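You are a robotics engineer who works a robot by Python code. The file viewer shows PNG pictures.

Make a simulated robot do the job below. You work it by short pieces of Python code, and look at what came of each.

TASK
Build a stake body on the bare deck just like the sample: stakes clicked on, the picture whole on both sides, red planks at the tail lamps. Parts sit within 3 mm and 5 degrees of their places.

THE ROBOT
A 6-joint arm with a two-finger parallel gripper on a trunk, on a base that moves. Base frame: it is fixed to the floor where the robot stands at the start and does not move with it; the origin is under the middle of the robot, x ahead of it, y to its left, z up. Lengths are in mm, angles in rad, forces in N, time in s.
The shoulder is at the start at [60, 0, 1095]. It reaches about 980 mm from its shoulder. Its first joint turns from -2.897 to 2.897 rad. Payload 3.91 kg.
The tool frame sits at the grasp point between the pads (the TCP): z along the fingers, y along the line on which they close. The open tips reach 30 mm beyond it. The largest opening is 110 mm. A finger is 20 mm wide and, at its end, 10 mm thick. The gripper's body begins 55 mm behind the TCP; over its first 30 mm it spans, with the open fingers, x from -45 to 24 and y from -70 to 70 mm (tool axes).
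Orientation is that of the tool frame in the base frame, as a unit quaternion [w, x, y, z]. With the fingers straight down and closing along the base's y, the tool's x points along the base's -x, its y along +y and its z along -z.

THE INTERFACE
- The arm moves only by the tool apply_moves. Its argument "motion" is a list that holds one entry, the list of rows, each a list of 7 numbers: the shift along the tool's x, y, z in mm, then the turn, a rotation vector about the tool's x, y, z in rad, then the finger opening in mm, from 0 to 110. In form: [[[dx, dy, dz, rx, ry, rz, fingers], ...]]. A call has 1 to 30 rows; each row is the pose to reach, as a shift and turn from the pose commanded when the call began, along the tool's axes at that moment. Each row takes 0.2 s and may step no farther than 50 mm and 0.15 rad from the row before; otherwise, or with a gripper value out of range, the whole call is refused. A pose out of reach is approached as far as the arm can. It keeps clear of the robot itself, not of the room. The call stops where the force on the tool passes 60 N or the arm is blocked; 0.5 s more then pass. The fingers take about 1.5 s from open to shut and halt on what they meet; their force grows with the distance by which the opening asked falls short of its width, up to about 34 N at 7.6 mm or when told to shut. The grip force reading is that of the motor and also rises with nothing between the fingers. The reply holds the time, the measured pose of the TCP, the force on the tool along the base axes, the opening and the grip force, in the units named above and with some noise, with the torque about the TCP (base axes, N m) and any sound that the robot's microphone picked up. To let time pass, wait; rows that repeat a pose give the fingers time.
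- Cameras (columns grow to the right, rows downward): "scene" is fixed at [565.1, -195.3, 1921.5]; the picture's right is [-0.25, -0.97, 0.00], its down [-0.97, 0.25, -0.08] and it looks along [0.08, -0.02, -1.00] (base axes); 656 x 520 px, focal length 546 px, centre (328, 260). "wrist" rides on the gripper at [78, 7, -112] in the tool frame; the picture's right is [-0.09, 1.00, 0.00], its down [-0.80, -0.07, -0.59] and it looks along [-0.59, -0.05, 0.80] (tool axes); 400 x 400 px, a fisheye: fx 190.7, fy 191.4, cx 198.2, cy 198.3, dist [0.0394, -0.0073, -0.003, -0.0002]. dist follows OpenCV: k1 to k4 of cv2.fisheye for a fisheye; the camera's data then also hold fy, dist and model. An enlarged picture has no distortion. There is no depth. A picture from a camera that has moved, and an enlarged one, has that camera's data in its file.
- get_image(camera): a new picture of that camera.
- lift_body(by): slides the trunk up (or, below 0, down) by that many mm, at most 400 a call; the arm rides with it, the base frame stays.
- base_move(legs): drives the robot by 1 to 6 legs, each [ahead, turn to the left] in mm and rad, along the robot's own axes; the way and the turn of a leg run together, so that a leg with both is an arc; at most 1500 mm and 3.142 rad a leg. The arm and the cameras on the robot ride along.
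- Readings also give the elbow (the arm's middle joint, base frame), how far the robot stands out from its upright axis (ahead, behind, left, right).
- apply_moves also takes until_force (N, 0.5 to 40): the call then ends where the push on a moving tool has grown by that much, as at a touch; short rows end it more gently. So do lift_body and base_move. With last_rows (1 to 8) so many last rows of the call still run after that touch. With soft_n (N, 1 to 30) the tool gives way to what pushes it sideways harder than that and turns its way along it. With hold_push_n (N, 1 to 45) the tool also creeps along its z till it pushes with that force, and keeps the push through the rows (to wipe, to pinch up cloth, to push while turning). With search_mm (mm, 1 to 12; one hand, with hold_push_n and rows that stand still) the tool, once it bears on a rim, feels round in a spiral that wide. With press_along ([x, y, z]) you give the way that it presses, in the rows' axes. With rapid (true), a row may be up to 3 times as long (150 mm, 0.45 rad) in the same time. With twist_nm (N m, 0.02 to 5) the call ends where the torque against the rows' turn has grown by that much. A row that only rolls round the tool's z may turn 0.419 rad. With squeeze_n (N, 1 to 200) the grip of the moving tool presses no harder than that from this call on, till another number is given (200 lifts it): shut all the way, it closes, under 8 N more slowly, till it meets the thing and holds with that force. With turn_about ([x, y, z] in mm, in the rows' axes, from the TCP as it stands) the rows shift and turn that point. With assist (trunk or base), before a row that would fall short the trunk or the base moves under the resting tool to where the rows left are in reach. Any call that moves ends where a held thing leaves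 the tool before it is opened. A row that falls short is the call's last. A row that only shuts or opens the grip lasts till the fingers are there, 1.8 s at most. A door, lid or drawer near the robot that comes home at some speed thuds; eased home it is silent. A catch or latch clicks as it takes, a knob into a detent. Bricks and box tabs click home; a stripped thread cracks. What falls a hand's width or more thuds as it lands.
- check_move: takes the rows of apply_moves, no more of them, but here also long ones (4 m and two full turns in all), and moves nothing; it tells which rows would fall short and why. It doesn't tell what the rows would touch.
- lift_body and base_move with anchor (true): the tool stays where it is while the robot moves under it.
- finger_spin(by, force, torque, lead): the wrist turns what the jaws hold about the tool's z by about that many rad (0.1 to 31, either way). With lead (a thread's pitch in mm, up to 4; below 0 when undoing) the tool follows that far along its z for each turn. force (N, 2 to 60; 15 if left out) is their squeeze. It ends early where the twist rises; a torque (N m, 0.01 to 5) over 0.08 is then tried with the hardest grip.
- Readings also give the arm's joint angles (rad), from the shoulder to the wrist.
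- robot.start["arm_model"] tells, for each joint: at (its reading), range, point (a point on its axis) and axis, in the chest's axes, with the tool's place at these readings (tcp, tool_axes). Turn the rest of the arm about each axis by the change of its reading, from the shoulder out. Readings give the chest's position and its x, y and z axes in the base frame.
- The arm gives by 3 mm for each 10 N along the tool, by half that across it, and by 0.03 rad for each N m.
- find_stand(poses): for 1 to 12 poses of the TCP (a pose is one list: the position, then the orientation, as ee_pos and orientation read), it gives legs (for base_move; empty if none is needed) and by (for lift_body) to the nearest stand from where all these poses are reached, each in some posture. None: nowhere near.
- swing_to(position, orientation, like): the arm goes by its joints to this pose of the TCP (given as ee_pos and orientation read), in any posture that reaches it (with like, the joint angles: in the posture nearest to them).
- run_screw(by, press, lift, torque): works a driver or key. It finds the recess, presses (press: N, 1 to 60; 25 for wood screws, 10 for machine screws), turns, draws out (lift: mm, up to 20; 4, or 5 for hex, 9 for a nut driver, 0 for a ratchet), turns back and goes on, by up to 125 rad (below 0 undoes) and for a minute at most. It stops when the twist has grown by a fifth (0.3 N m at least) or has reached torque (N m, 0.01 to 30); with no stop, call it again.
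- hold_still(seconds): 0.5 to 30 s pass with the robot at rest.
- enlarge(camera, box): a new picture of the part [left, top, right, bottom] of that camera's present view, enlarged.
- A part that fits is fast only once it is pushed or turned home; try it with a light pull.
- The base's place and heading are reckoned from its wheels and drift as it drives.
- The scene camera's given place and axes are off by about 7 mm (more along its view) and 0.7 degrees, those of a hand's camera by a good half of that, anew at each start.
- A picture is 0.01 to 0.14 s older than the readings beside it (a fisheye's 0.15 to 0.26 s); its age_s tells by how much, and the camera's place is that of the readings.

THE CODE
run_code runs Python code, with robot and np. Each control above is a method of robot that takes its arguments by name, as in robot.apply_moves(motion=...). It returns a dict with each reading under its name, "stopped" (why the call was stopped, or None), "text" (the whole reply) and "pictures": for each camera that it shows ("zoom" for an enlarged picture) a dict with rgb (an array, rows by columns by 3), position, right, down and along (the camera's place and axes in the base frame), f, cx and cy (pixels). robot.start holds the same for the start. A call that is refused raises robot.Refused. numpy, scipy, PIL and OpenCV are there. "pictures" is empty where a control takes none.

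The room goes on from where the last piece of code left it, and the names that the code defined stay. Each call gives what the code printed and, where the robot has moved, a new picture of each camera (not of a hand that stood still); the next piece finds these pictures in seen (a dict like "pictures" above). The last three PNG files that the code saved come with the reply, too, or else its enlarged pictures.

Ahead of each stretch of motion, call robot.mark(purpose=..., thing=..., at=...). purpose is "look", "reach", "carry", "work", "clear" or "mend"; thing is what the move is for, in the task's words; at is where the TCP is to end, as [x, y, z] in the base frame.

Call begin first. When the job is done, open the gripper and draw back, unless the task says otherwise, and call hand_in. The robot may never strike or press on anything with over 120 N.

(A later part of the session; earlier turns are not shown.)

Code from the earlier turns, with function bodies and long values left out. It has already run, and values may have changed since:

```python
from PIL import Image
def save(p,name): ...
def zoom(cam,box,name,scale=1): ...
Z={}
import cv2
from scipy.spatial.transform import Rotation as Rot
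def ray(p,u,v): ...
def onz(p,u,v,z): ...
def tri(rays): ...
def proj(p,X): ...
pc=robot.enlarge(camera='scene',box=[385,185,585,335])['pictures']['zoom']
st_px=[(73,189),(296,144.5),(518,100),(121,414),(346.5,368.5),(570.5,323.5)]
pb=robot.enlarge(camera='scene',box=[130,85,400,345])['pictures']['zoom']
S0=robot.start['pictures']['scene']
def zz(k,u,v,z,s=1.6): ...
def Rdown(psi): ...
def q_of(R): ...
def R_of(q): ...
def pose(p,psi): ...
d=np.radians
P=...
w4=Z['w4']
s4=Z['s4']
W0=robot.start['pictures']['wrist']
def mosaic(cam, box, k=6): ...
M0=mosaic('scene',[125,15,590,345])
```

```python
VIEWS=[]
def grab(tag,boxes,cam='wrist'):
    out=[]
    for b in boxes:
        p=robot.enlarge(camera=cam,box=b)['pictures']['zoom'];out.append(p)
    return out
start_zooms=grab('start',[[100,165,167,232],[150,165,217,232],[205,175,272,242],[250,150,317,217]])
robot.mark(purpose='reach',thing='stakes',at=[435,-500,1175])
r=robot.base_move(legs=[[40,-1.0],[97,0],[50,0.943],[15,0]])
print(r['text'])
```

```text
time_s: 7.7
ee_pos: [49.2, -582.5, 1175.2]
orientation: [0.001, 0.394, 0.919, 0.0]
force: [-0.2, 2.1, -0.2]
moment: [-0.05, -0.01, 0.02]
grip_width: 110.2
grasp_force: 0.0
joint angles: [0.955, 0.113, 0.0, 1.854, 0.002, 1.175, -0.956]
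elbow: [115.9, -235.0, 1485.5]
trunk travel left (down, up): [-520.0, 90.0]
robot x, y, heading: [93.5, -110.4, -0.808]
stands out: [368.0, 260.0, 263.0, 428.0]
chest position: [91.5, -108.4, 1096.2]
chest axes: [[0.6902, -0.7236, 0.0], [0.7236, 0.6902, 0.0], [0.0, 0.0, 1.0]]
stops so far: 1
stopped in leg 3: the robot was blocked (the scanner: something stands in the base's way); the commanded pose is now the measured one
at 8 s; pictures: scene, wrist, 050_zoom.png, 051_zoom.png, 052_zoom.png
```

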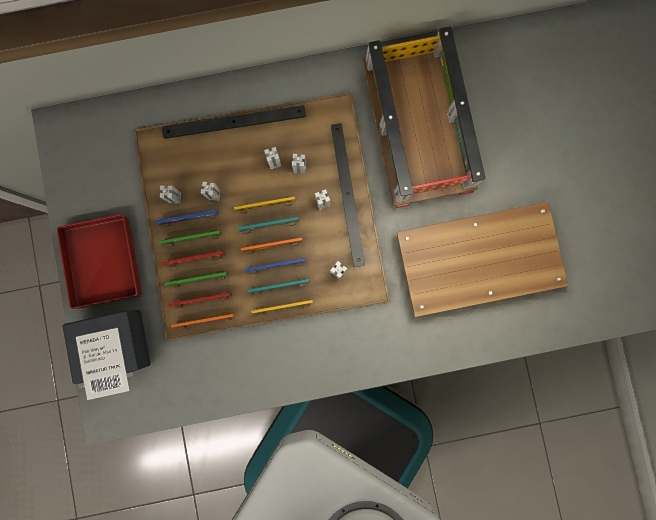

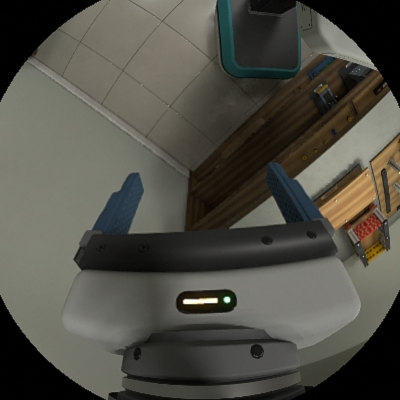

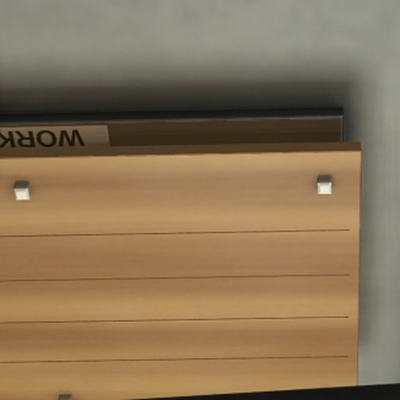

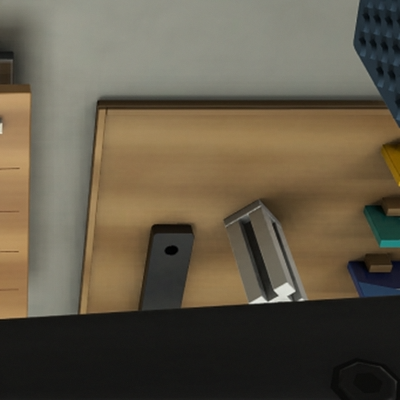

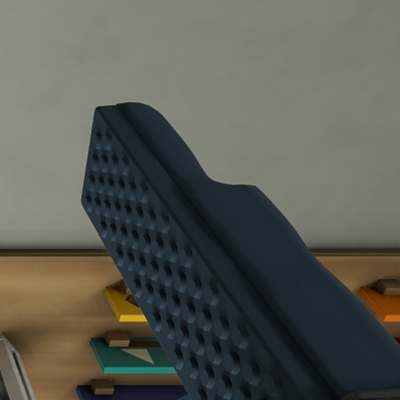

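```python
W1=seen['wrist'];print({a:b for a,b in W1.items() if a!='rgb'})
Z['x1']=zoom('wrist',[250,20,350,120],'a.png',2.2)
Z['x2']=zoom('wrist',[300,150,398,270],'b.png',2.2)
Z['x3']=zoom('wrist',[170,60,300,200],'c.png',2.2)
```

```text
{'position': array([  -1. , -519.6, 1287.3]), 'right': array([0.78, 0.62, 0.  ]), 'down': array([ 0.5 , -0.63,  0.59]), 'along': array([ 0.37, -0.46, -0.8 ]), 'f': 190.7, 'cx': 198.2, 'cy': 198.3, 'fy': 191.4, 'dist': array([ 0.04, -0.01, -0.  , -0.  ]), 'model': 'fisheye', 'age_s': 0.258}
at 8 s; pictures: a.png, b.png, c.png
```

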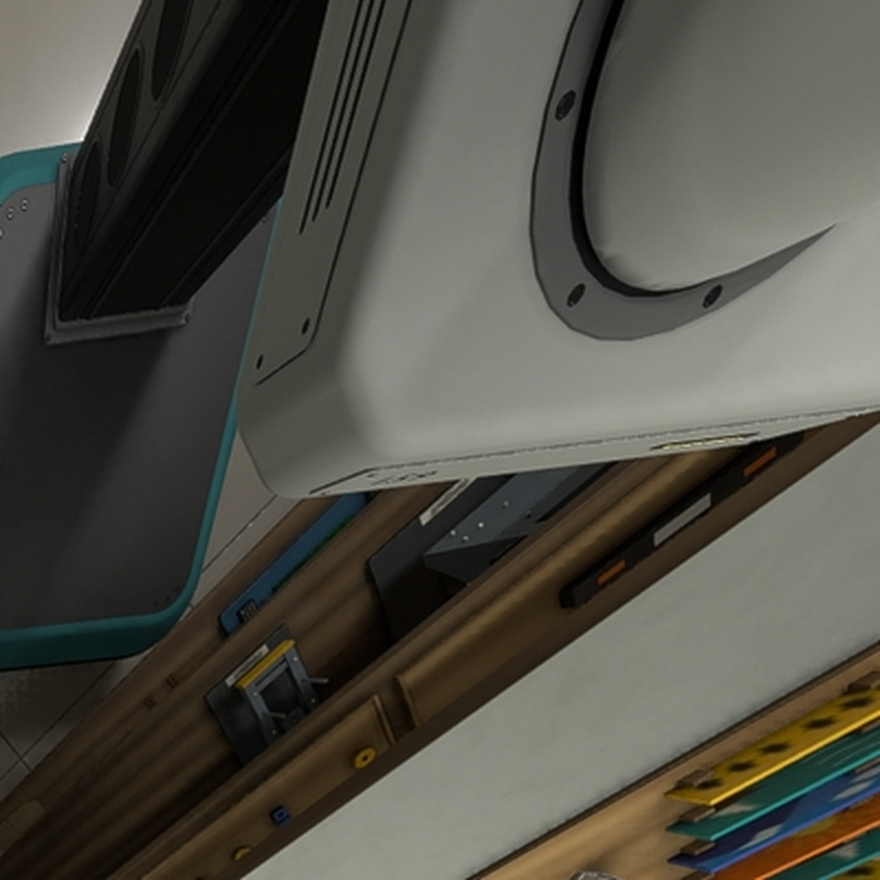

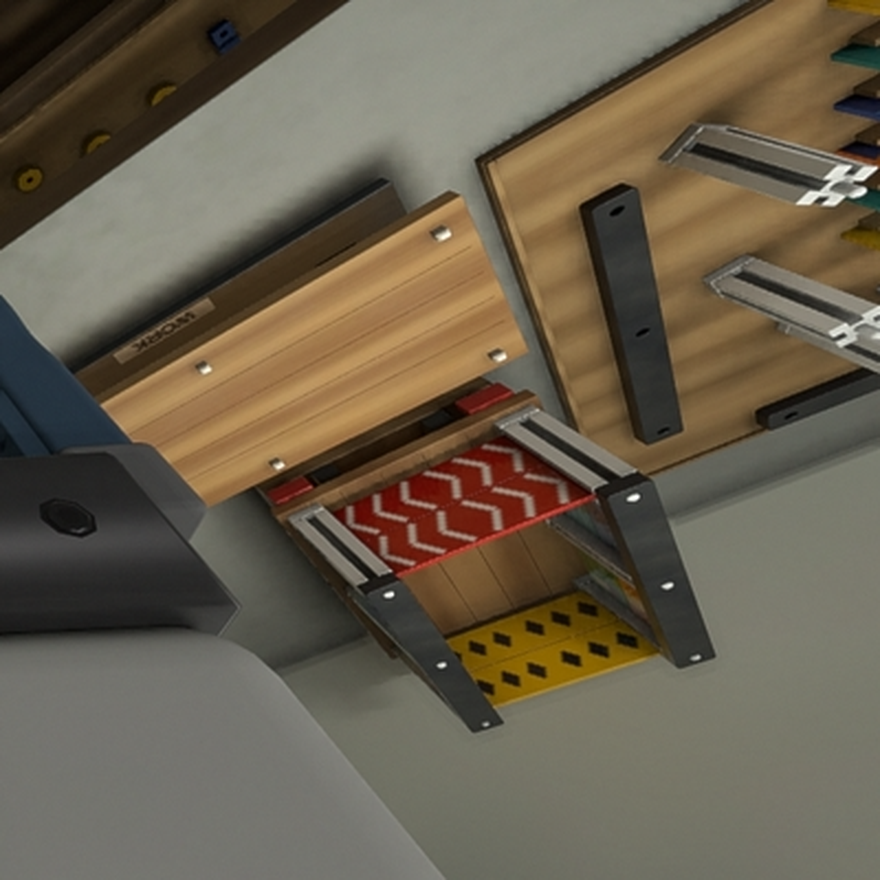

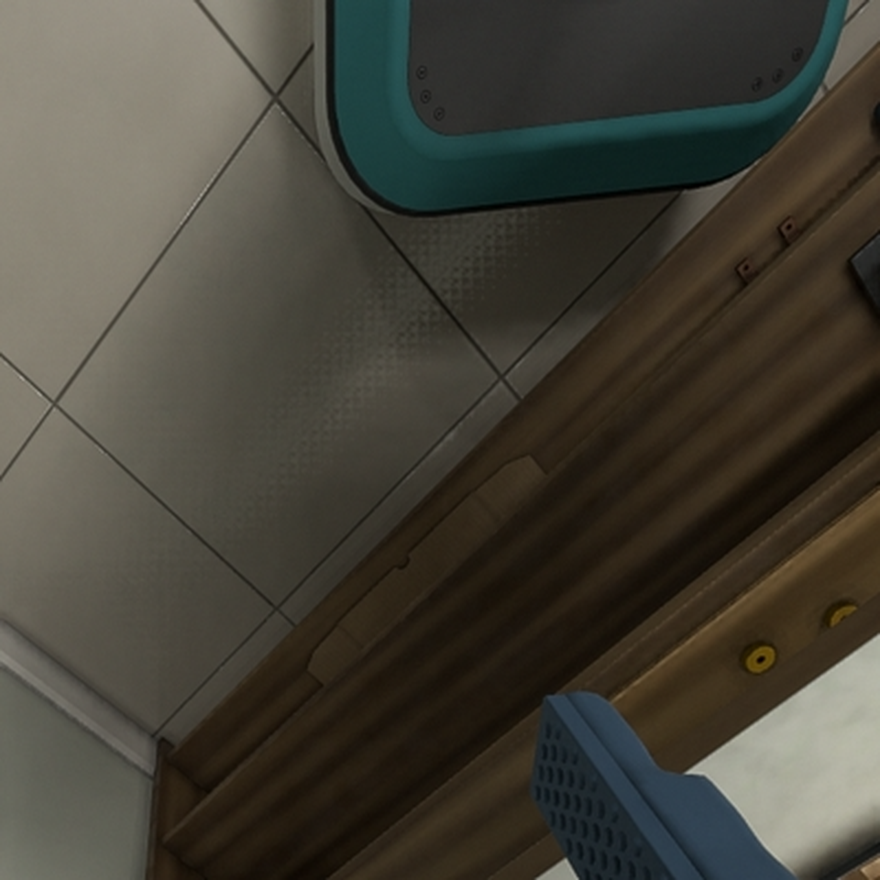

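```python
x3=Z['x3'];w6=Z['w6']
print('mid shelf corner',tri([ray(w6,404/2.2,547/2.2),ray(x3,163/2.2,840/2.2)]))
print('foot',tri([ray(w6,494/2.2,511/2.2),ray(x3,160/2.2,738/2.2)]))
print('low shelf corner',tri([ray(w6,478/2.2,519/2.2),ray(x3,168/2.2,762/2.2)]))
def plane(p,a,b):
    o,d1=ray(p,*a);_,d2=ray(p,*b);n=np.cross(d1,d2);n/=np.linalg.norm(n);return n,n@o
def line_at(pl1,pl2,y):
    A=np.array([pl1[0],pl2[0],[0,1,0]]);return np.linalg.solve(A,[pl1[1],pl2[1],y])
s=2.2
lowA=plane(w6,(490/s,519/s),(870/s,511/s));lowB=plane(x3,(180/s,750/s),(875/s,45/s))
midA=plane(w6,(410/s,548/s),(870/s,538/s));midB=plane(x3,(170/s,835/s),(875/s,175/s))
for y in(-1000,-400,-100): print(y,line_at(lowA,lowB,y),line_at(midA,midB,y))
print('screws L', [onz(x3,u/s,v/s,272) for u,v in [(778,75),(426,96)]])
print('base corner',[onz(x3,u/s,v/s,230) for u,v in [(765,155),(800,120),(720,182),(420,215),(330,100)]])
```

```text
mid shelf corner (array([  378.1 , -1063.42,   321.99]), [2.8, 2.8])
foot (array([  377.68, -1085.75,    12.93]), [2.3, 2.3])
low shelf corner (array([  376.35, -1058.28,   123.48]), [4.8, 4.8])
-1000 [  373.67 -1000.     149.33] [  379.33 -1000.     336.56]
-400 [ 425.2  -400.     86.78] [ 423.98 -400.    316.9 ]
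-100 [ 450.97 -100.     55.5 ] [ 446.31 -100.    307.07]
screws L [array([ 330.11, -142.29,  272.  ]), array([ 106.72, -338.23,  272.  ])]
base corner [array([ 385.63, -164.16,  230.  ]), array([ 387.63, -130.83,  230.  ]), array([ 370.89, -201.22,  230.  ]), array([ 170.46, -393.3 ,  230.  ]), array([  46.1 , -386.24,  230.  ])]
at 8 s; pictures: none, as the robot has not moved
```

```python
x_zooms=grab('x',[[310,165,377,232],[330,195,397,262],[330,140,397,207]])
robot.mark(purpose='mend',thing='stand before the bench',at=[432,-474,1175])
r=robot.base_move(legs=[[-18,0.2],[0,0.551],[58,0]])
print(r['text'])
```

```text
time_s: 11.6
ee_pos: [425.6, -478.3, 1174.8]
orientation: [0.0, 0.031, 1.0, -0.001]
force: [-0.9, -0.8, 0.6]
moment: [0.03, 0.02, -0.02]
grip_width: 110.2
grasp_force: 0.0
joint angles: [0.955, 0.113, 0.0, 1.854, 0.0, 1.175, -0.953]
elbow: [238.9, -175.5, 1490.6]
trunk travel left (down, up): [-520.0, 90.0]
robot x, y, heading: [136.9, -97.5, -0.063]
stands out: [368.0, 260.0, 263.0, 428.0]
chest position: [135.1, -102.9, 1094.8]
chest axes: [[0.9981, -0.0622, 0.0002], [0.0622, 0.9981, 0.0], [-0.0002, 0.0, 1.0]]
stops so far: 1
at 12 s; pictures: scene, wrist, 058_zoom.png, 059_zoom.png, 060_zoom.png
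```

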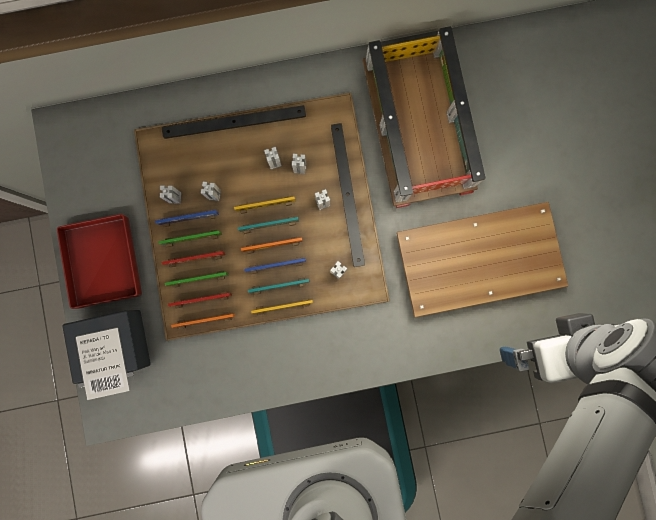

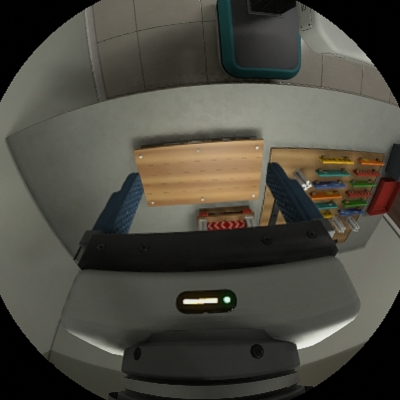

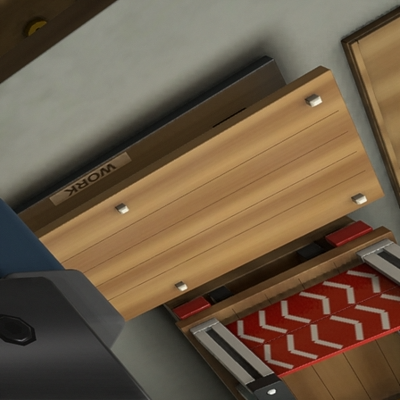

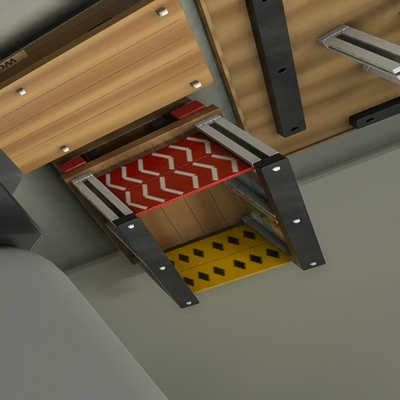

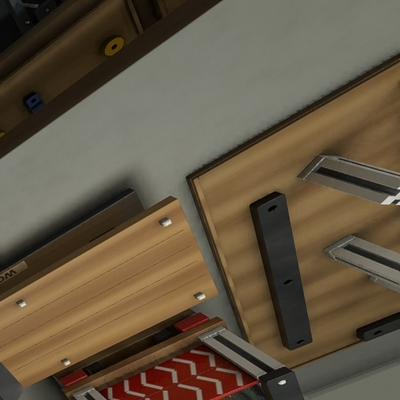

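```python
R2=r
W2=seen['wrist']
Z['y1']=zoom('wrist',[310,150,385,225],'a.png',2.6)
Z['y2']=zoom('wrist',[125,130,195,210],'b.png',2.2)
Z['y3']=zoom('wrist',[190,130,275,235],'c.png',2.2)
print({a:b for a,b in Z['y1'].items() if a!='rgb'})
```

```text
{'position': array([ 347.5, -464.8, 1286.7]), 'right': array([ 0.15,  0.99, -0.  ]), 'down': array([ 0.8 , -0.12,  0.59]), 'along': array([ 0.59, -0.09, -0.81]), 'f': 499.4, 'cx': -327.1, 'cy': 242.8, 'age_s': 0.242}
at 12 s; pictures: a.png, b.png, c.png
```

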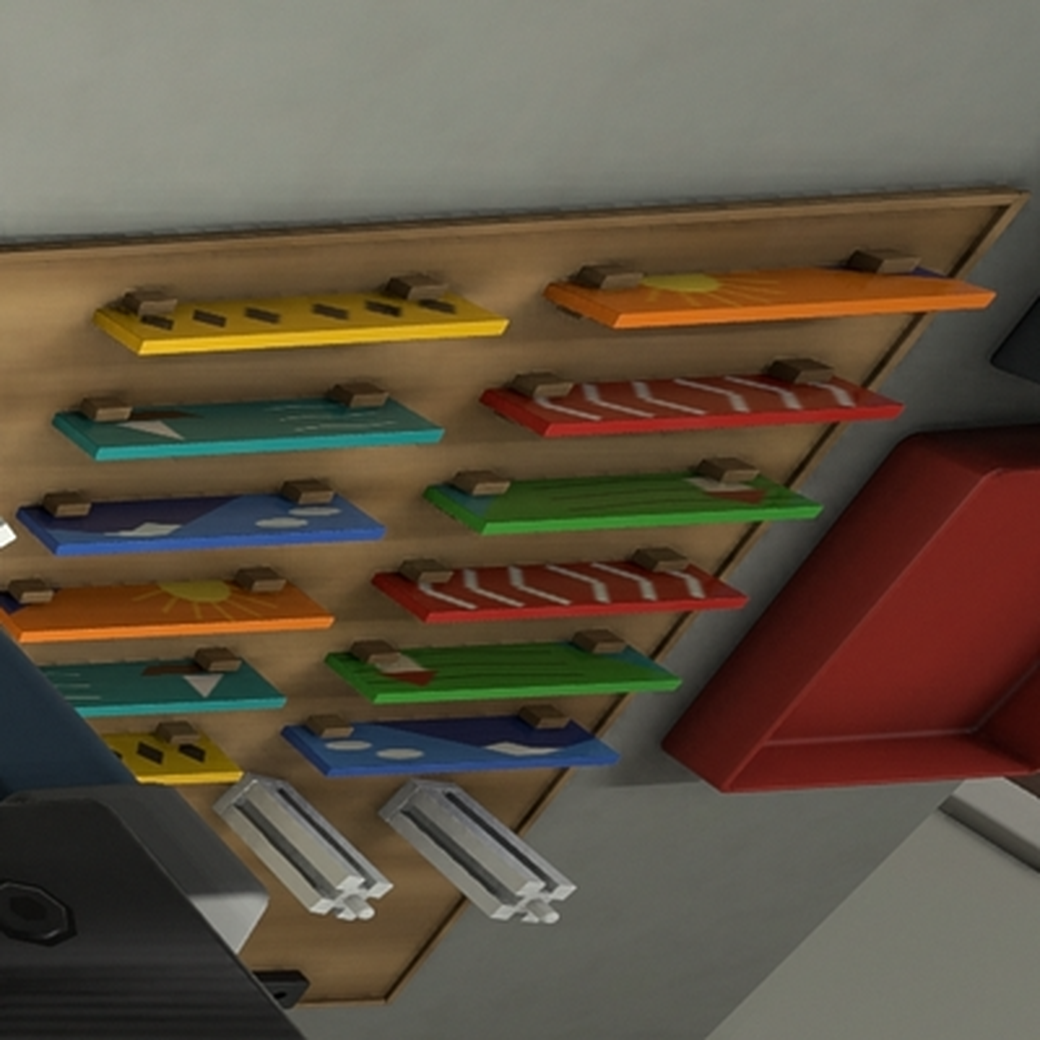

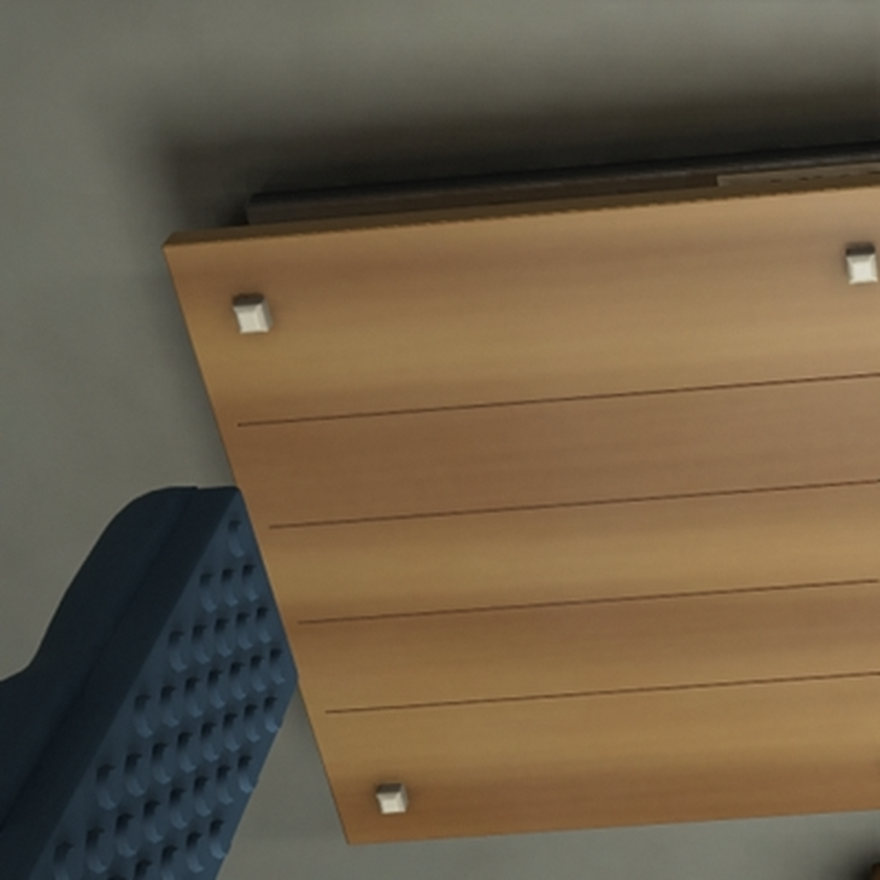

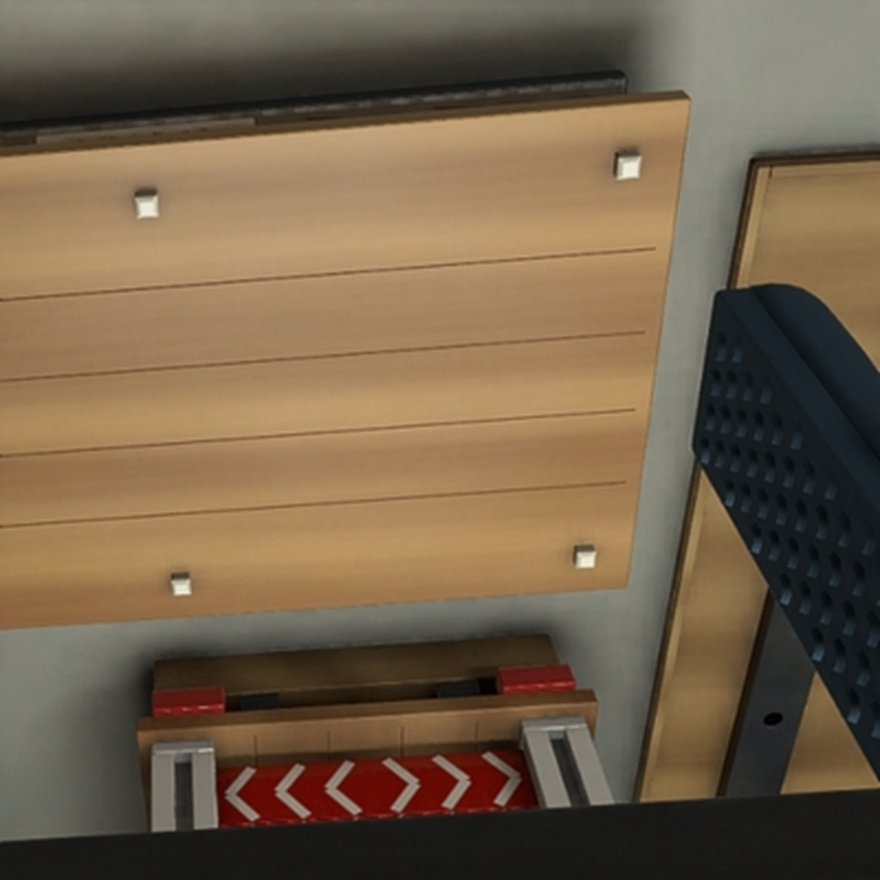

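```python
np.set_printoptions(precision=4)
for i in range(4):
    r=robot.get_image(camera='wrist');p=r['pictures']['wrist'];print(p['position'],p['right'],p['along'],p['age_s'],[k for k in r.keys()])
for i in range(2):
    p=robot.enlarge(camera='wrist',box=[190,130,257,197])['pictures']['zoom'];print(p['position'],p['right'],p['along'],p['f'],p['cx'],p['cy'])
print(R2['ee_pos'],R2['orientation'])
print(W2['position'],W2['right'],W2['along'])
r=robot.check_move(motion=[[[0,0,10,0,0,0,110]]]);print(r)
```

```text
[ 347.5 -464.8 1286.7] [ 0.1497  0.9888 -0.0002] [ 0.5866 -0.0889 -0.805 ] 0.242 ['stopped', 'text', 'taken', 'pictures']
[ 347.5 -464.8 1286.7] [ 0.1497  0.9888 -0.0002] [ 0.5866 -0.0889 -0.805 ] 0.242 ['stopped', 'text', 'taken', 'pictures']
[ 347.5 -464.8 1286.7] [ 0.1497  0.9888 -0.0002] [ 0.5866 -0.0889 -0.805 ] 0.242 ['stopped', 'text', 'taken', 'pictures']
[ 347.5 -464.8 1286.7] [ 0.1497  0.9888 -0.0002] [ 0.5866 -0.0889 -0.805 ] 0.242 ['stopped', 'text', 'taken', 'pictures']
[ 347.5 -464.8 1286.7] [ 0.1497  0.9888 -0.0002] [ 0.5866 -0.0889 -0.805 ] 1064.0 48.0 406.8
[ 347.5 -464.8 1286.7] [ 0.1497  0.9888 -0.0002] [ 0.5866 -0.0889 -0.805 ] 1064.0 48.0 406.8
[425.6, -478.3, 1174.8] [0.0, 0.031, 1.0, -0.001]
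[ 347.5 -464.8 1286.7] [ 0.1497  0.9888 -0.0002] [ 0.5866 -0.0889 -0.805 ]
{'stopped': None, 'text': 'every row is in reach', 'every row is in reach': '', 'pictures': {}}
at 12 s; pictures: scene, wrist, 070_zoom.png, 071_zoom.png
```

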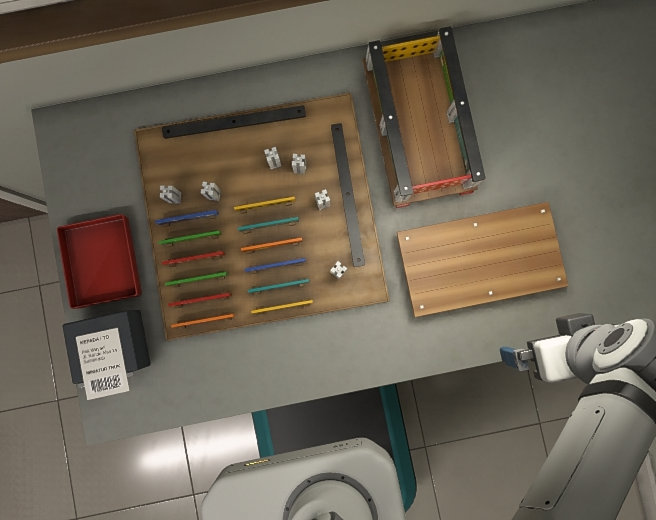

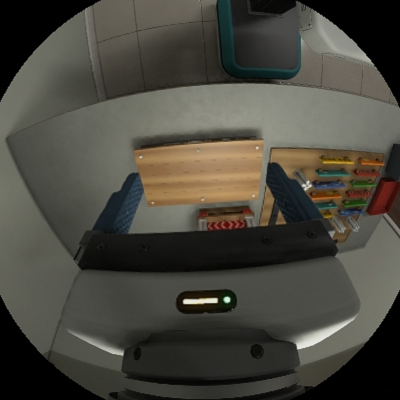

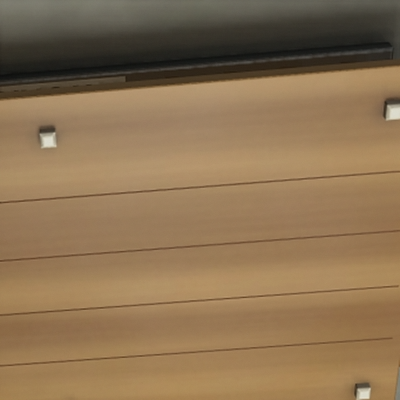

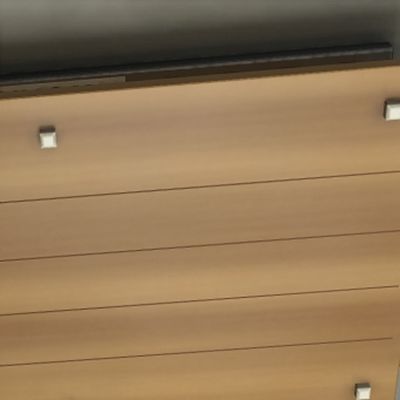

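```python
import time
from PIL import ImageDraw
def snap(region=(20,90,385,262),step=58,size=67):
    base=robot.get_image(camera='wrist')['pictures']['wrist']
    l,t,r,b=region;tiles=[]
    nx=max(1,int(np.ceil((r-l-size)/step))+1);ny=max(1,int(np.ceil((b-t-size)/step))+1)
    for y in np.linspace(t,max(t,b-size),ny):
        for x in np.linspace(l,max(l,r-size),nx):
            try: tiles.append(robot.enlarge(camera='wrist',box=[int(x),int(y),int(x)+size,int(y)+size])['pictures']['zoom'])
            except robot.Refused as e: pass
    return dict(base=base,tiles=tiles)
def camR(p):
    A=np.array([p['right'],p['down'],p['along']],float).T
    U,_,Vt=np.linalg.svd(A);return U@Vt
def sample_dirs(V,D):
    # D: (...,3) directions in camera axes -> rgb
    sh=D.shape[:2];acc=np.zeros(sh+(3,),np.float32);wt=np.zeros(sh,np.float32)
    z=np.maximum(D[...,2],1e-6);x=D[...,0]/z;y=D[...,1]/z
    for t in V['tiles']:
        u=(t['cx']+t['f']*x).astype(np.float32);v=(t['cy']+t['f']*y).astype(np.float32)
        h,w=t['rgb'].shape[:2]
        m=np.minimum(np.minimum(u,w-1-u),np.minimum(v,h-1-v)).clip(0,25)
        if m.max()<=0: continue
        m=m*(t['f']/1000)**4
        acc+=cv2.remap(t['rgb'],u,v,cv2.INTER_CUBIC).astype(np.float32)*m[...,None];wt+=m
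    out=acc/np.maximum(wt,1e-9)[...,None]
    b=V['base']
    if (wt<=0).any() and b.get('model')=='fisheye':
        r=np.hypot(D[...,0],D[...,1])+1e-9;th=np.arctan2(r,D[...,2]);k=b['dist']
        td=th*(1+k[0]*th**2+k[1]*th**4+k[2]*th**6+k[3]*th**8)
        f=cv2.remap(b['rgb'],(b['cx']+b['f']*td*D[...,0]/r).astype(np.float32),(b['cy']+b['fy']*td*D[...,1]/r).astype(np.float32),cv2.INTER_CUBIC)
        out[wt<=0]=f[wt<=0]
    return out.clip(0,255).astype(np.uint8)
t0=time.time();V2=snap((100,110,395,262));print(time.time()-t0,len(V2['tiles']),[round(t['f']) for t in V2['tiles']])
VS=dict(base=M0,tiles=[M0])
CAL=dict(w=np.zeros(6),s=np.zeros(6))
def campose(V,cal=None):
    b=V['base'];R=camR(b);o=np.array(b['position'],float)
    c=(cal or CAL)['w' if b.get('model')=='fisheye' else 's']
    return o+R@c[:3],R@Rot.from_rotvec(c[3:]).as_matrix()
def patch(V,X,half,n=300,up=None):
    # virtual pinhole looking at X, +-half mm at X
    o,R=campose(V);a=np.array(X,float)-o;L=np.linalg.norm(a);a/=L
    dn=R[:,1] if up is None else -np.array(up,float)
    rt=np.cross(dn,a);rt/=np.linalg.norm(rt);dn=np.cross(a,rt)
    f=n/2*L/half;c=(n-1)/2
    u,v=np.meshgrid(np.arange(n),np.arange(n))
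    Dw=((u-c)/f)[...,None]*rt+((v-c)/f)[...,None]*dn+a
    return dict(rgb=sample_dirs(V,Dw@R),position=o,right=rt,down=dn,along=a,f=f,cx=c,cy=c,Rc=R.T@np.array([rt,dn,a]).T)
def ortho(V,X,half,n=300,ex=(0,-1,0),ey=(-1,0,0)):
    o,R=campose(V);c=(n-1)/2;s=2*half/n
    u,v=np.meshgrid(np.arange(n),np.arange(n))
    Pw=np.array(X,float)+((u-c)*s)[...,None]*np.array(ex,float)+((v-c)*s)[...,None]*np.array(ey,float)
    return sample_dirs(V,(Pw-o)@R)
def sheet(ims,name,cols=3):
    h=max(i.shape[0] for i in ims);w=max(i.shape[1] for i in ims);rows=-(-len(ims)//cols)
    S=np.zeros((rows*h,cols*w,3),np.uint8)
    for k,i in enumerate(ims): S[k//cols*h:k//cols*h+i.shape[0],k%cols*w:k%cols*w+i.shape[1]]=i
    Image.fromarray(S).save(name)
ST0=np.array([onz(pc,*q,897) for q in st_px])
sheet([ortho(VS,X,12) for X in ST0],'a.png')
sheet([ortho(V2,X,12) for X in ST0],'b.png')
```

```text
5.900423526763916 15 [914, 1030, 968, 719, 408, 988, 1107, 1038, 804, 485, 961, 1089, 1014, 773, 456]
at 12 s; pictures: a.png, b.png
```

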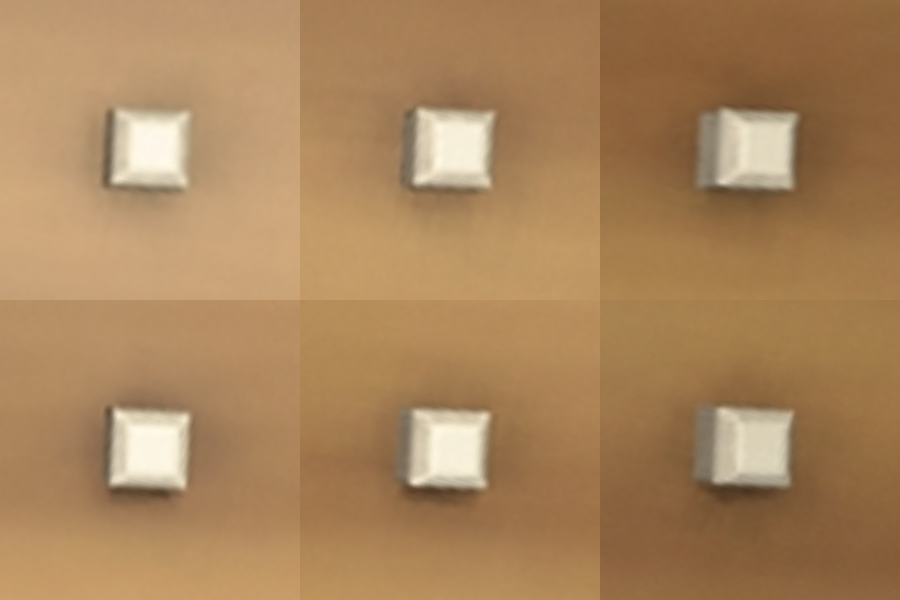

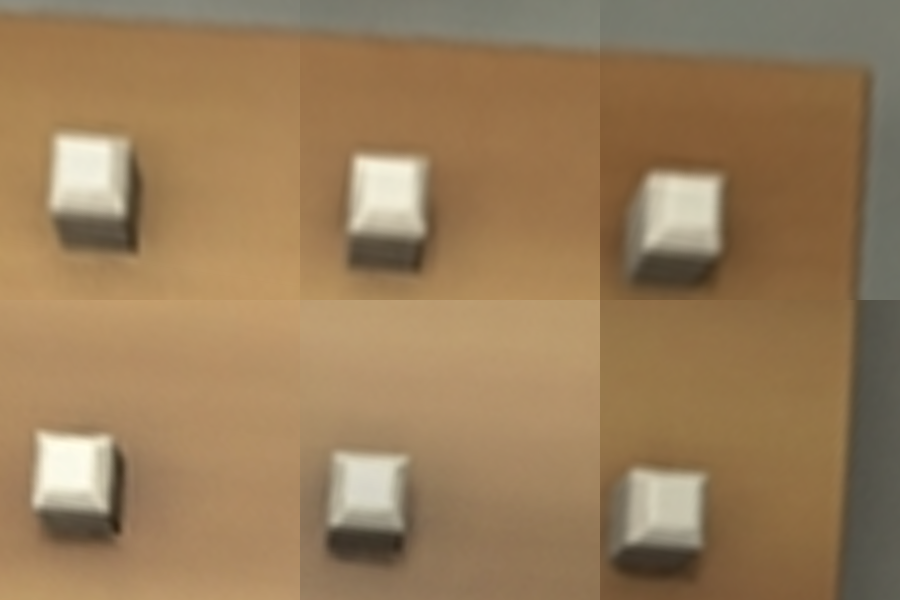

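```python
np.set_printoptions(precision=2)
SK0=np.array([zz(k,u,v,924) for k,u,v in [('t1',192,198),('t1',594,165),('t2',254,172),('t2',512,229),('t2',743,583),('t3',661,517)]]);SK0[:,2]=918
sheet([ortho(VS,X,22,360) for X in SK0],'a.png')
sheet([patch(V2,X-[0,0,25],55,500)['rgb'] for X in SK0[[0,1,5,4]]],'b.png',2)
print(SK0)
```

```text
[[ 842.99   45.41  918.  ]
 [ 829.89  -31.47  918.  ]
 [ 862.93 -162.71  918.  ]
 [ 839.45 -208.59  918.  ]
 [ 760.68 -234.78  918.  ]
 [ 621.95 -230.21  918.  ]]
at 12 s; pictures: a.png, b.png
```

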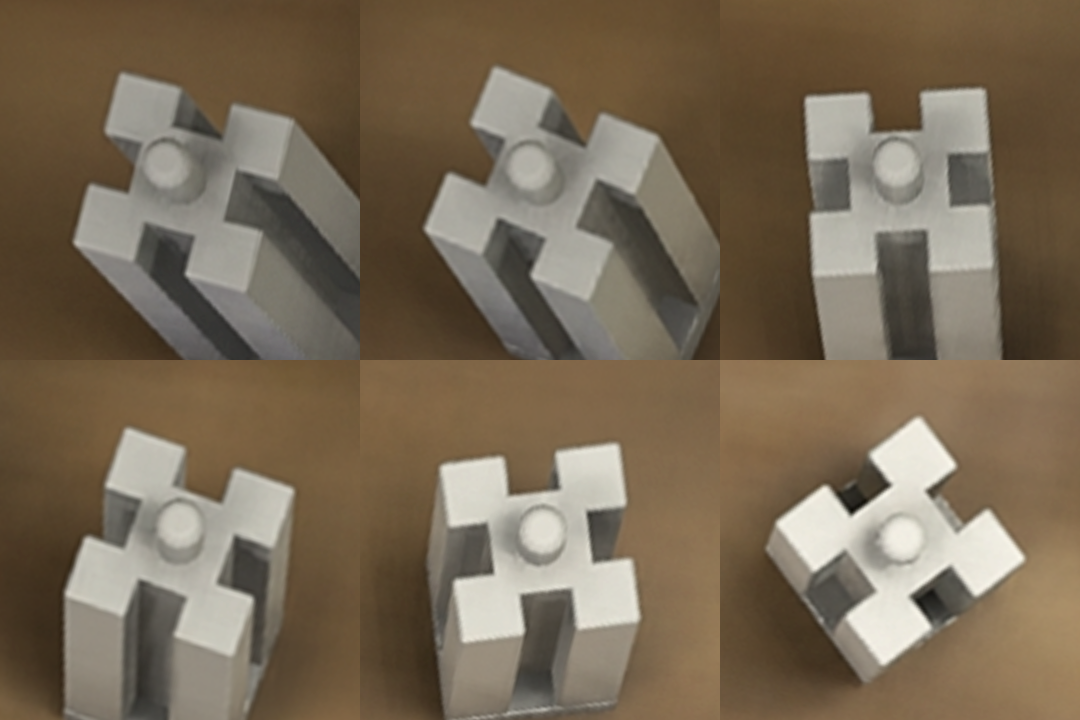

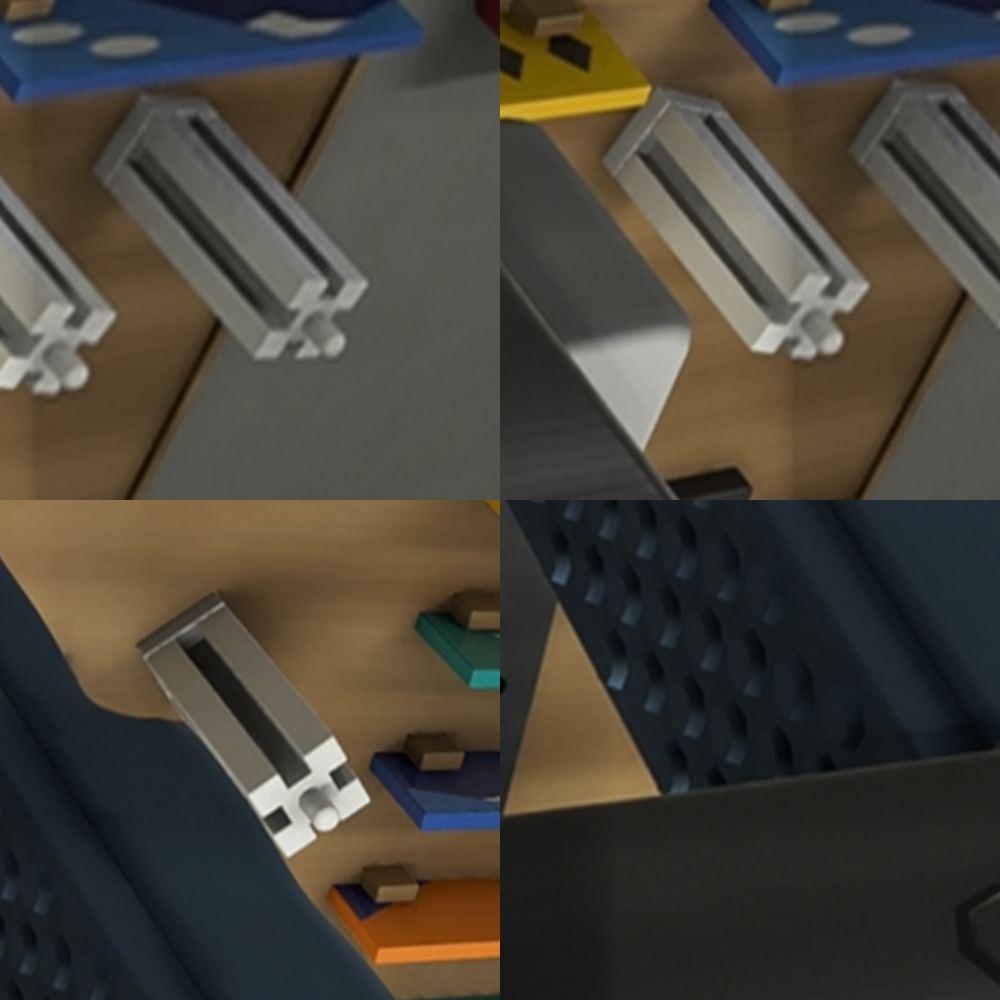

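```python
from scipy import ndimage as ndi
from scipy.optimize import least_squares
def poly_pts(P,step=0.5,trim=0.6):
    P=np.array(P,float);pts=[];nr=[]
    for a,b in zip(P,np.roll(P,-1,0)):
        L=np.linalg.norm(b-a);t=(b-a)/L
        for s in np.linspace(trim,L-trim,max(2,int((L-2*trim)/step)+1)):
            pts.append(a+t*s);nr.append([t[1],-t[0]])
    return np.array(pts),np.array(nr)
def rect(a,b): return [(a/2,-b/2),(a/2,b/2),(-a/2,b/2),(-a/2,-b/2)]
def stake_poly(w=22,s=6.4,dp=5):
    P=[]
    for k in range(4):
        c,sn=np.cos(k*np.pi/2),np.sin(k*np.pi/2)
        for x,y in [(w/2,-w/2),(w/2,-s/2),(w/2-dp,-s/2),(w/2-dp,s/2),(w/2,s/2)]: P.append((c*x-sn*y,sn*x+c*y))
    return P
def circ(r):
    a=np.linspace(0,2*np.pi,40,endpoint=False);n=np.c_[np.cos(a),np.sin(a)];return n*r,n
TM=dict(stud=poly_pts(rect(6.3,6.3),0.3),stake=poly_pts(stake_poly()),hole=circ(3.6))
def R2d(a): return np.array([[np.cos(a),-np.sin(a)],[np.sin(a),np.cos(a)]])
def fit2d(V,X,yaw,tm,rng=6,yr=0,mode='bright',res=0.1,sig=0.22,fityaw=True,ex=(1,0,0),ey=(0,1,0),img=None):
    pts,nr=tm;half=np.abs(pts).max()*(1.45 if np.ptp(pts[:,0])<40 else 1.05)+rng+2;n=int(2*half/res)
    ex=np.array(ex,float);ey=np.array(ey,float)
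    im=ortho(V,X,half,n,ex,ey);s=2*half/n;c=(n-1)/2
    f=im.astype(np.float32)
    if mode=='bright': chans=[np.sqrt(f[...,2]+5)*16]
    elif mode=='dark': chans=[-np.sqrt(f.mean(2)+5)*16]
    else: chans=[np.sqrt(f[...,i]+5)*16 for i in range(3)]
    def grads(sg): return [(ndi.gaussian_filter(g,sg/s,order=(0,1))/s,ndi.gaussian_filter(g,sg/s,order=(1,0))/s) for g in chans]
    def resp(G,P,N):
        co=[P[...,1]/s+c,P[...,0]/s+c]
        v=[-(ndi.map_coordinates(gx,co,order=1)*N[...,0]+ndi.map_coordinates(gy,co,order=1)*N[...,1]) for gx,gy in G]
        return v[0] if mode in('bright','dark') else np.sqrt(sum(x**2 for x in v)/3)
    G=grads(max(sig,0.35));best=(-1e9,)
    g=np.arange(-rng,rng+.01,0.3);T=np.stack(np.meshgrid(g,g),-1).reshape(-1,1,2)
    k=max(1,len(pts)//90)
    dy=0.35/np.abs(pts).max()
    for a in (yaw+np.arange(-yr,yr+1e-9,dy) if yr else [yaw]):
        Rr=R2d(a);v=resp(G,T+pts[::k]@Rr.T,(nr[::k]@Rr.T)[None]);sc=(np.sign(v)*np.sqrt(np.abs(v))).mean(1);i=sc.argmax()
        if sc[i]>best[0]: best=(sc[i],T[i,0].copy(),a)
    _,t,a=best;G=grads(sig);off=np.arange(-0.6,0.601,0.04)
    for it in range(3):
        Rr=R2d(a);P=pts@Rr.T;N=nr@Rr.T
        v=resp(G,t+P[:,None]+off[None,:,None]*N[:,None],N[:,None]);j=v.argmax(1);e=off[j];w=np.minimum(v.max(1),40).clip(0)*((j>0)&(j<len(off)-1))
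        A=np.c_[N,N[:,1]*P[:,0]-N[:,0]*P[:,1] if fityaw else 0*e,np.ones(len(e))];x=np.zeros(4)
        for q in range(5):
            ww=np.sqrt(w/(1+((e-A@x)/0.15)**2));x=np.linalg.lstsq(np.r_[A*ww[:,None],np.eye(4)*0.5],np.r_[e*ww,np.zeros(4)],rcond=None)[0]
        t=t+x[:2];a+=x[2]
    Xw=np.array(X,float)+t[0]*ex+t[1]*ey;o,R=campose(V)
    vis=im.copy()
    for p_ in t+pts@R2d(a).T: cv2.circle(vis,(int(round((p_[0]/s+c))),int(round((p_[1]/s+c)))),1 if n>350 else 0,(255,0,0),-1)
    dcam=R.T@(Xw-o)
    return dict(X=Xw,yaw=a,grow=x[3],score=best[0],d=dcam/np.linalg.norm(dcam),vis=cv2.resize(np.ascontiguousarray(vis.transpose(1,0,2)[::-1,::-1]),(300,300),interpolation=cv2.INTER_AREA))
OBS={}
VW={'S':VS,'V2':V2}
vis=[]
for i,X in enumerate(ST0):
    for nm in('S','V2'):
        f=fit2d(VW[nm],X+([0,0,0] if nm=='S' else [-4,5,0]),d(-3.1),TM['stud'],rng=4,fityaw=False);OBS[(nm,'stud%d'%i)]=f;vis.append(f['vis']);print(nm,i,f['X'],round(f['grow'],2),round(f['score'],1))
sheet(vis,'a.png',4);vis=[]
for i,X in enumerate(SK0):
    f=fit2d(VS,X,0,TM['stake'],rng=2,yr=d(45));OBS[('S','stake%d'%i)]=f;vis.append(f['vis']);print(i,f['X'],round(np.degrees(f['yaw']),1),round(f['grow'],2),round(f['score'],1))
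RH0=np.array([onz(pb,*q,862) for q in [(134.5,93),(265.5,73),(396.5,52.5),(472,89),(493.5,218.5),(515.5,350)]])
for i,X in enumerate(RH0):
    f=fit2d(VS,X,0,TM['hole'],rng=2,mode='abs',fityaw=False);OBS[('S','hole%d'%i)]=f;vis.append(f['vis']);print(i,f['X'],round(f['grow'],2),round(f['score'],1))
sheet(vis,'b.png',4)
```

```text
S 0 [ 647.56 -370.99  897.  ] -0.25 6.6
V2 0 [ 645.4  -366.27  897.  ] -0.06 7.8
S 1 [ 640.46 -502.56  897.  ] -0.16 7.7
V2 1 [ 636.61 -497.44  897.  ] -0.06 7.7
S 2 [ 633.36 -634.14  897.  ] -0.12 8.0
V2 2 [ 628.26 -628.21  897.  ] -0.02 7.9
S 3 [ 516.09 -363.88  897.  ] -0.11 8.3
V2 3 [ 514.18 -357.82  897.  ] -0.14 8.0
S 4 [ 508.99 -495.29  897.  ] -0.13 8.3
V2 4 [ 505.54 -488.81  897.  ] -0.2 6.6
S 5 [ 501.9  -626.73  897.  ] -0.14 8.0
V2 5 [ 496.97 -619.77  897.  ] -0.17 7.3
0 [842.76  45.03 918.  ] -15.5 0.04 7.1
1 [829.5  -31.64 918.  ] -23.5 0.03 7.5
2 [ 862.68 -162.62  918.  ] 2.5 0.09 8.3
3 [ 839.23 -208.52  918.  ] -20.3 0.04 8.0
4 [ 760.35 -234.82  918.  ] 6.7 0.05 8.4
5 [ 621.83 -230.31  918.  ] 36.5 0.05 9.1
0 [974.49  26.7  862.  ] 0.0 6.9
1 [ 961.93 -104.12  862.  ] -0.0 6.4
2 [ 949.37 -234.95  862.  ] 0.06 5.9
3 [ 894.57 -298.8   862.  ] 0.12 5.2
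4 [ 763.73 -286.54  862.  ] 0.1 6.2
5 [ 632.84 -273.93  862.  ] 0.27 6.6
at 12 s; pictures: a.png, b.png
```

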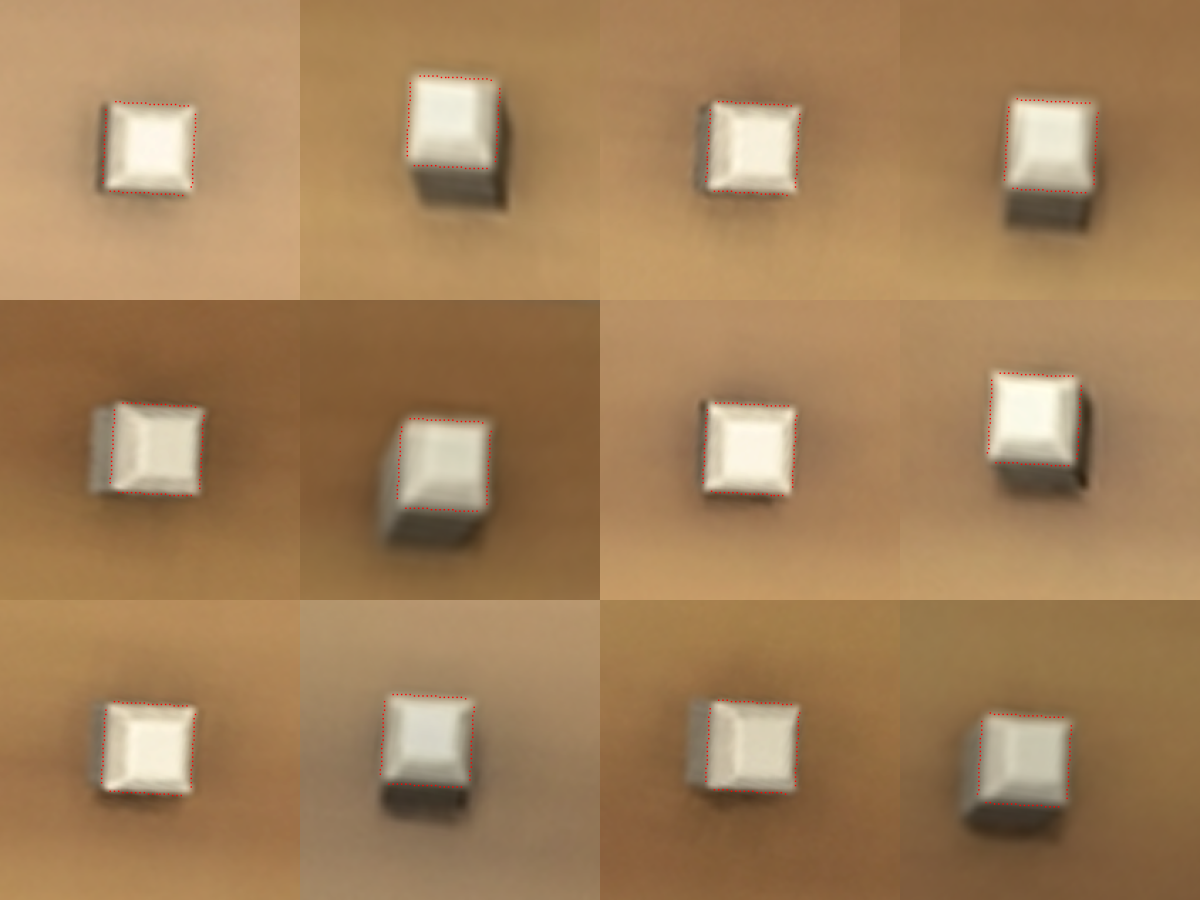

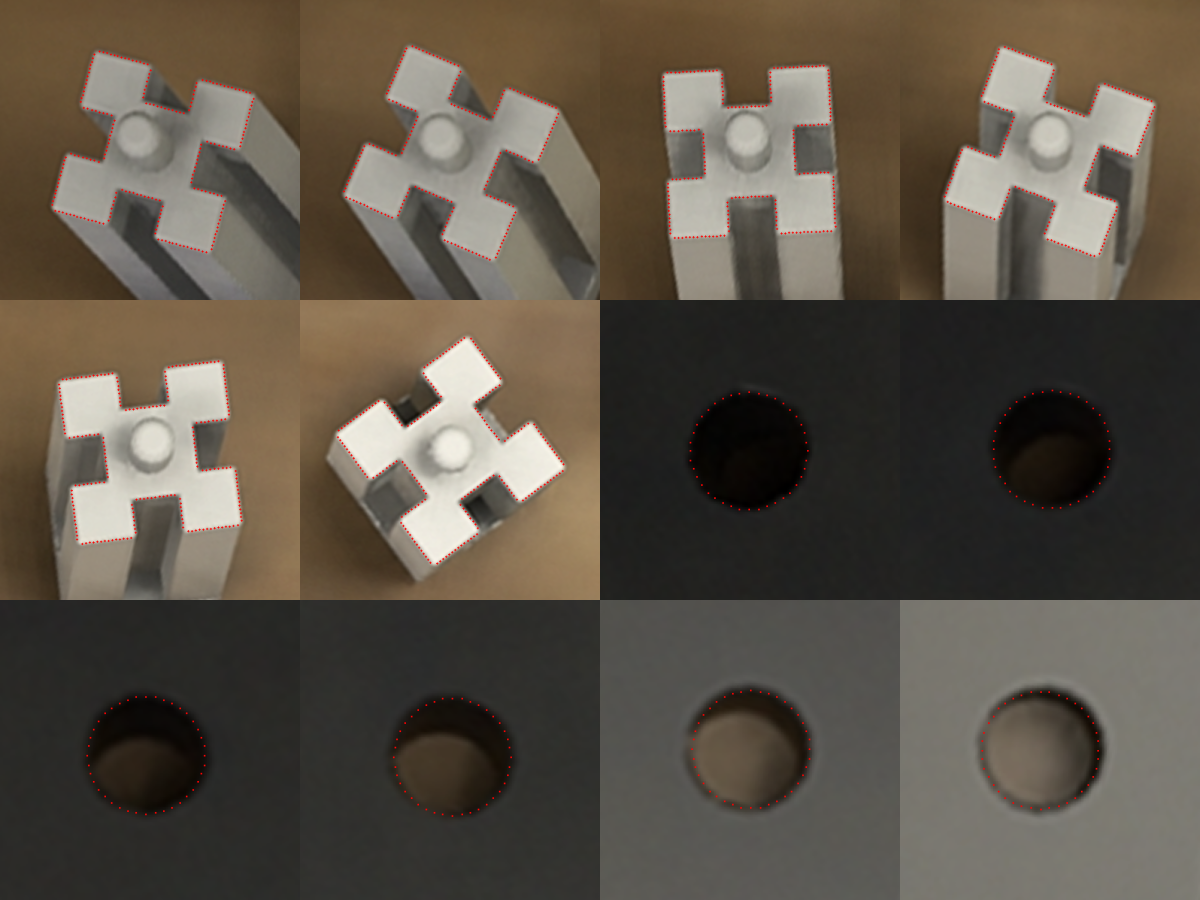

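```python
TM['stud']=poly_pts(rect(6.05,6.05),0.3);TM['hole']=circ(3.7)
PLpx=[((140,482),(264,461)),((134,440),(258,419)),((128,398),(251,377)),((121,356),(245,336)),((115,315),(238,295)),((108,273),(232,254)),((300,454),(422,433)),((293,412),(415,391)),((287,370),(408,350)),((280,329),(401,309)),((273,288),(394,267)),((266,246),(386,226))]
PN=['A%d'%i for i in range(6)]+['B%d'%i for i in range(6)]
ims=[]
for nm,q in zip(PN,PLpx):
    if nm in('A0','B0','B3','A5'):
        X=(onz(pb,*q[0],885)+onz(pb,*q[1],885))/2
        a=d(85.2);ims.append(ortho(VS,X,65,1300,(np.cos(a),np.sin(a),0),(np.sin(a),-np.cos(a),0))[550:750])
sheet(ims,'a.png',1)
# nominal camera in tool frame
def rel(r,p):
    Rt=R_of(r['orientation']).as_matrix();return Rt.T@(np.array(p['position'])-np.array(r['ee_pos'])),Rt.T@camR(p)
REL=[rel(robot.start,W0),rel(R2,W2)]
for a,b in REL: print(a);print(np.round(b,4).tolist())
def toolpose(V):
    b=V['base'];Rt=camR(b)@RTC.T;return np.array(b['position'])-Rt@PTC,Rt
PTC=np.mean([a for a,b in REL],0);RTC=Rot.from_matrix([b for a,b in REL]).mean().as_matrix()
V2f=snap((75,150,335,262))
pt,Rt=toolpose(V2f)
im=ortho(V2f,pt+Rt@[10,0,-20],90,1080,Rt[:,1],Rt[:,2]).copy()
for k in range(-90,91,10):
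    cv2.line(im,(540+k*6,0),(540+k*6,1080),(255,255,0),1);cv2.line(im,(0,540+k*6),(1080,540+k*6),(255,255,0),1)
Image.fromarray(im[180:900]).save('b.png')
```

```text
[  78.7     7.28 -112.31]
[[-0.0879, -0.8017, -0.5912], [0.9961, -0.0715, -0.0512], [-0.0012, -0.5934, 0.8049]]
[  78.78    8.41 -111.92]
[[-0.0881, -0.8019, -0.5909], [0.9961, -0.072, -0.0508], [-0.0018, -0.5931, 0.8051]]
at 12 s; pictures: a.png, b.png
```

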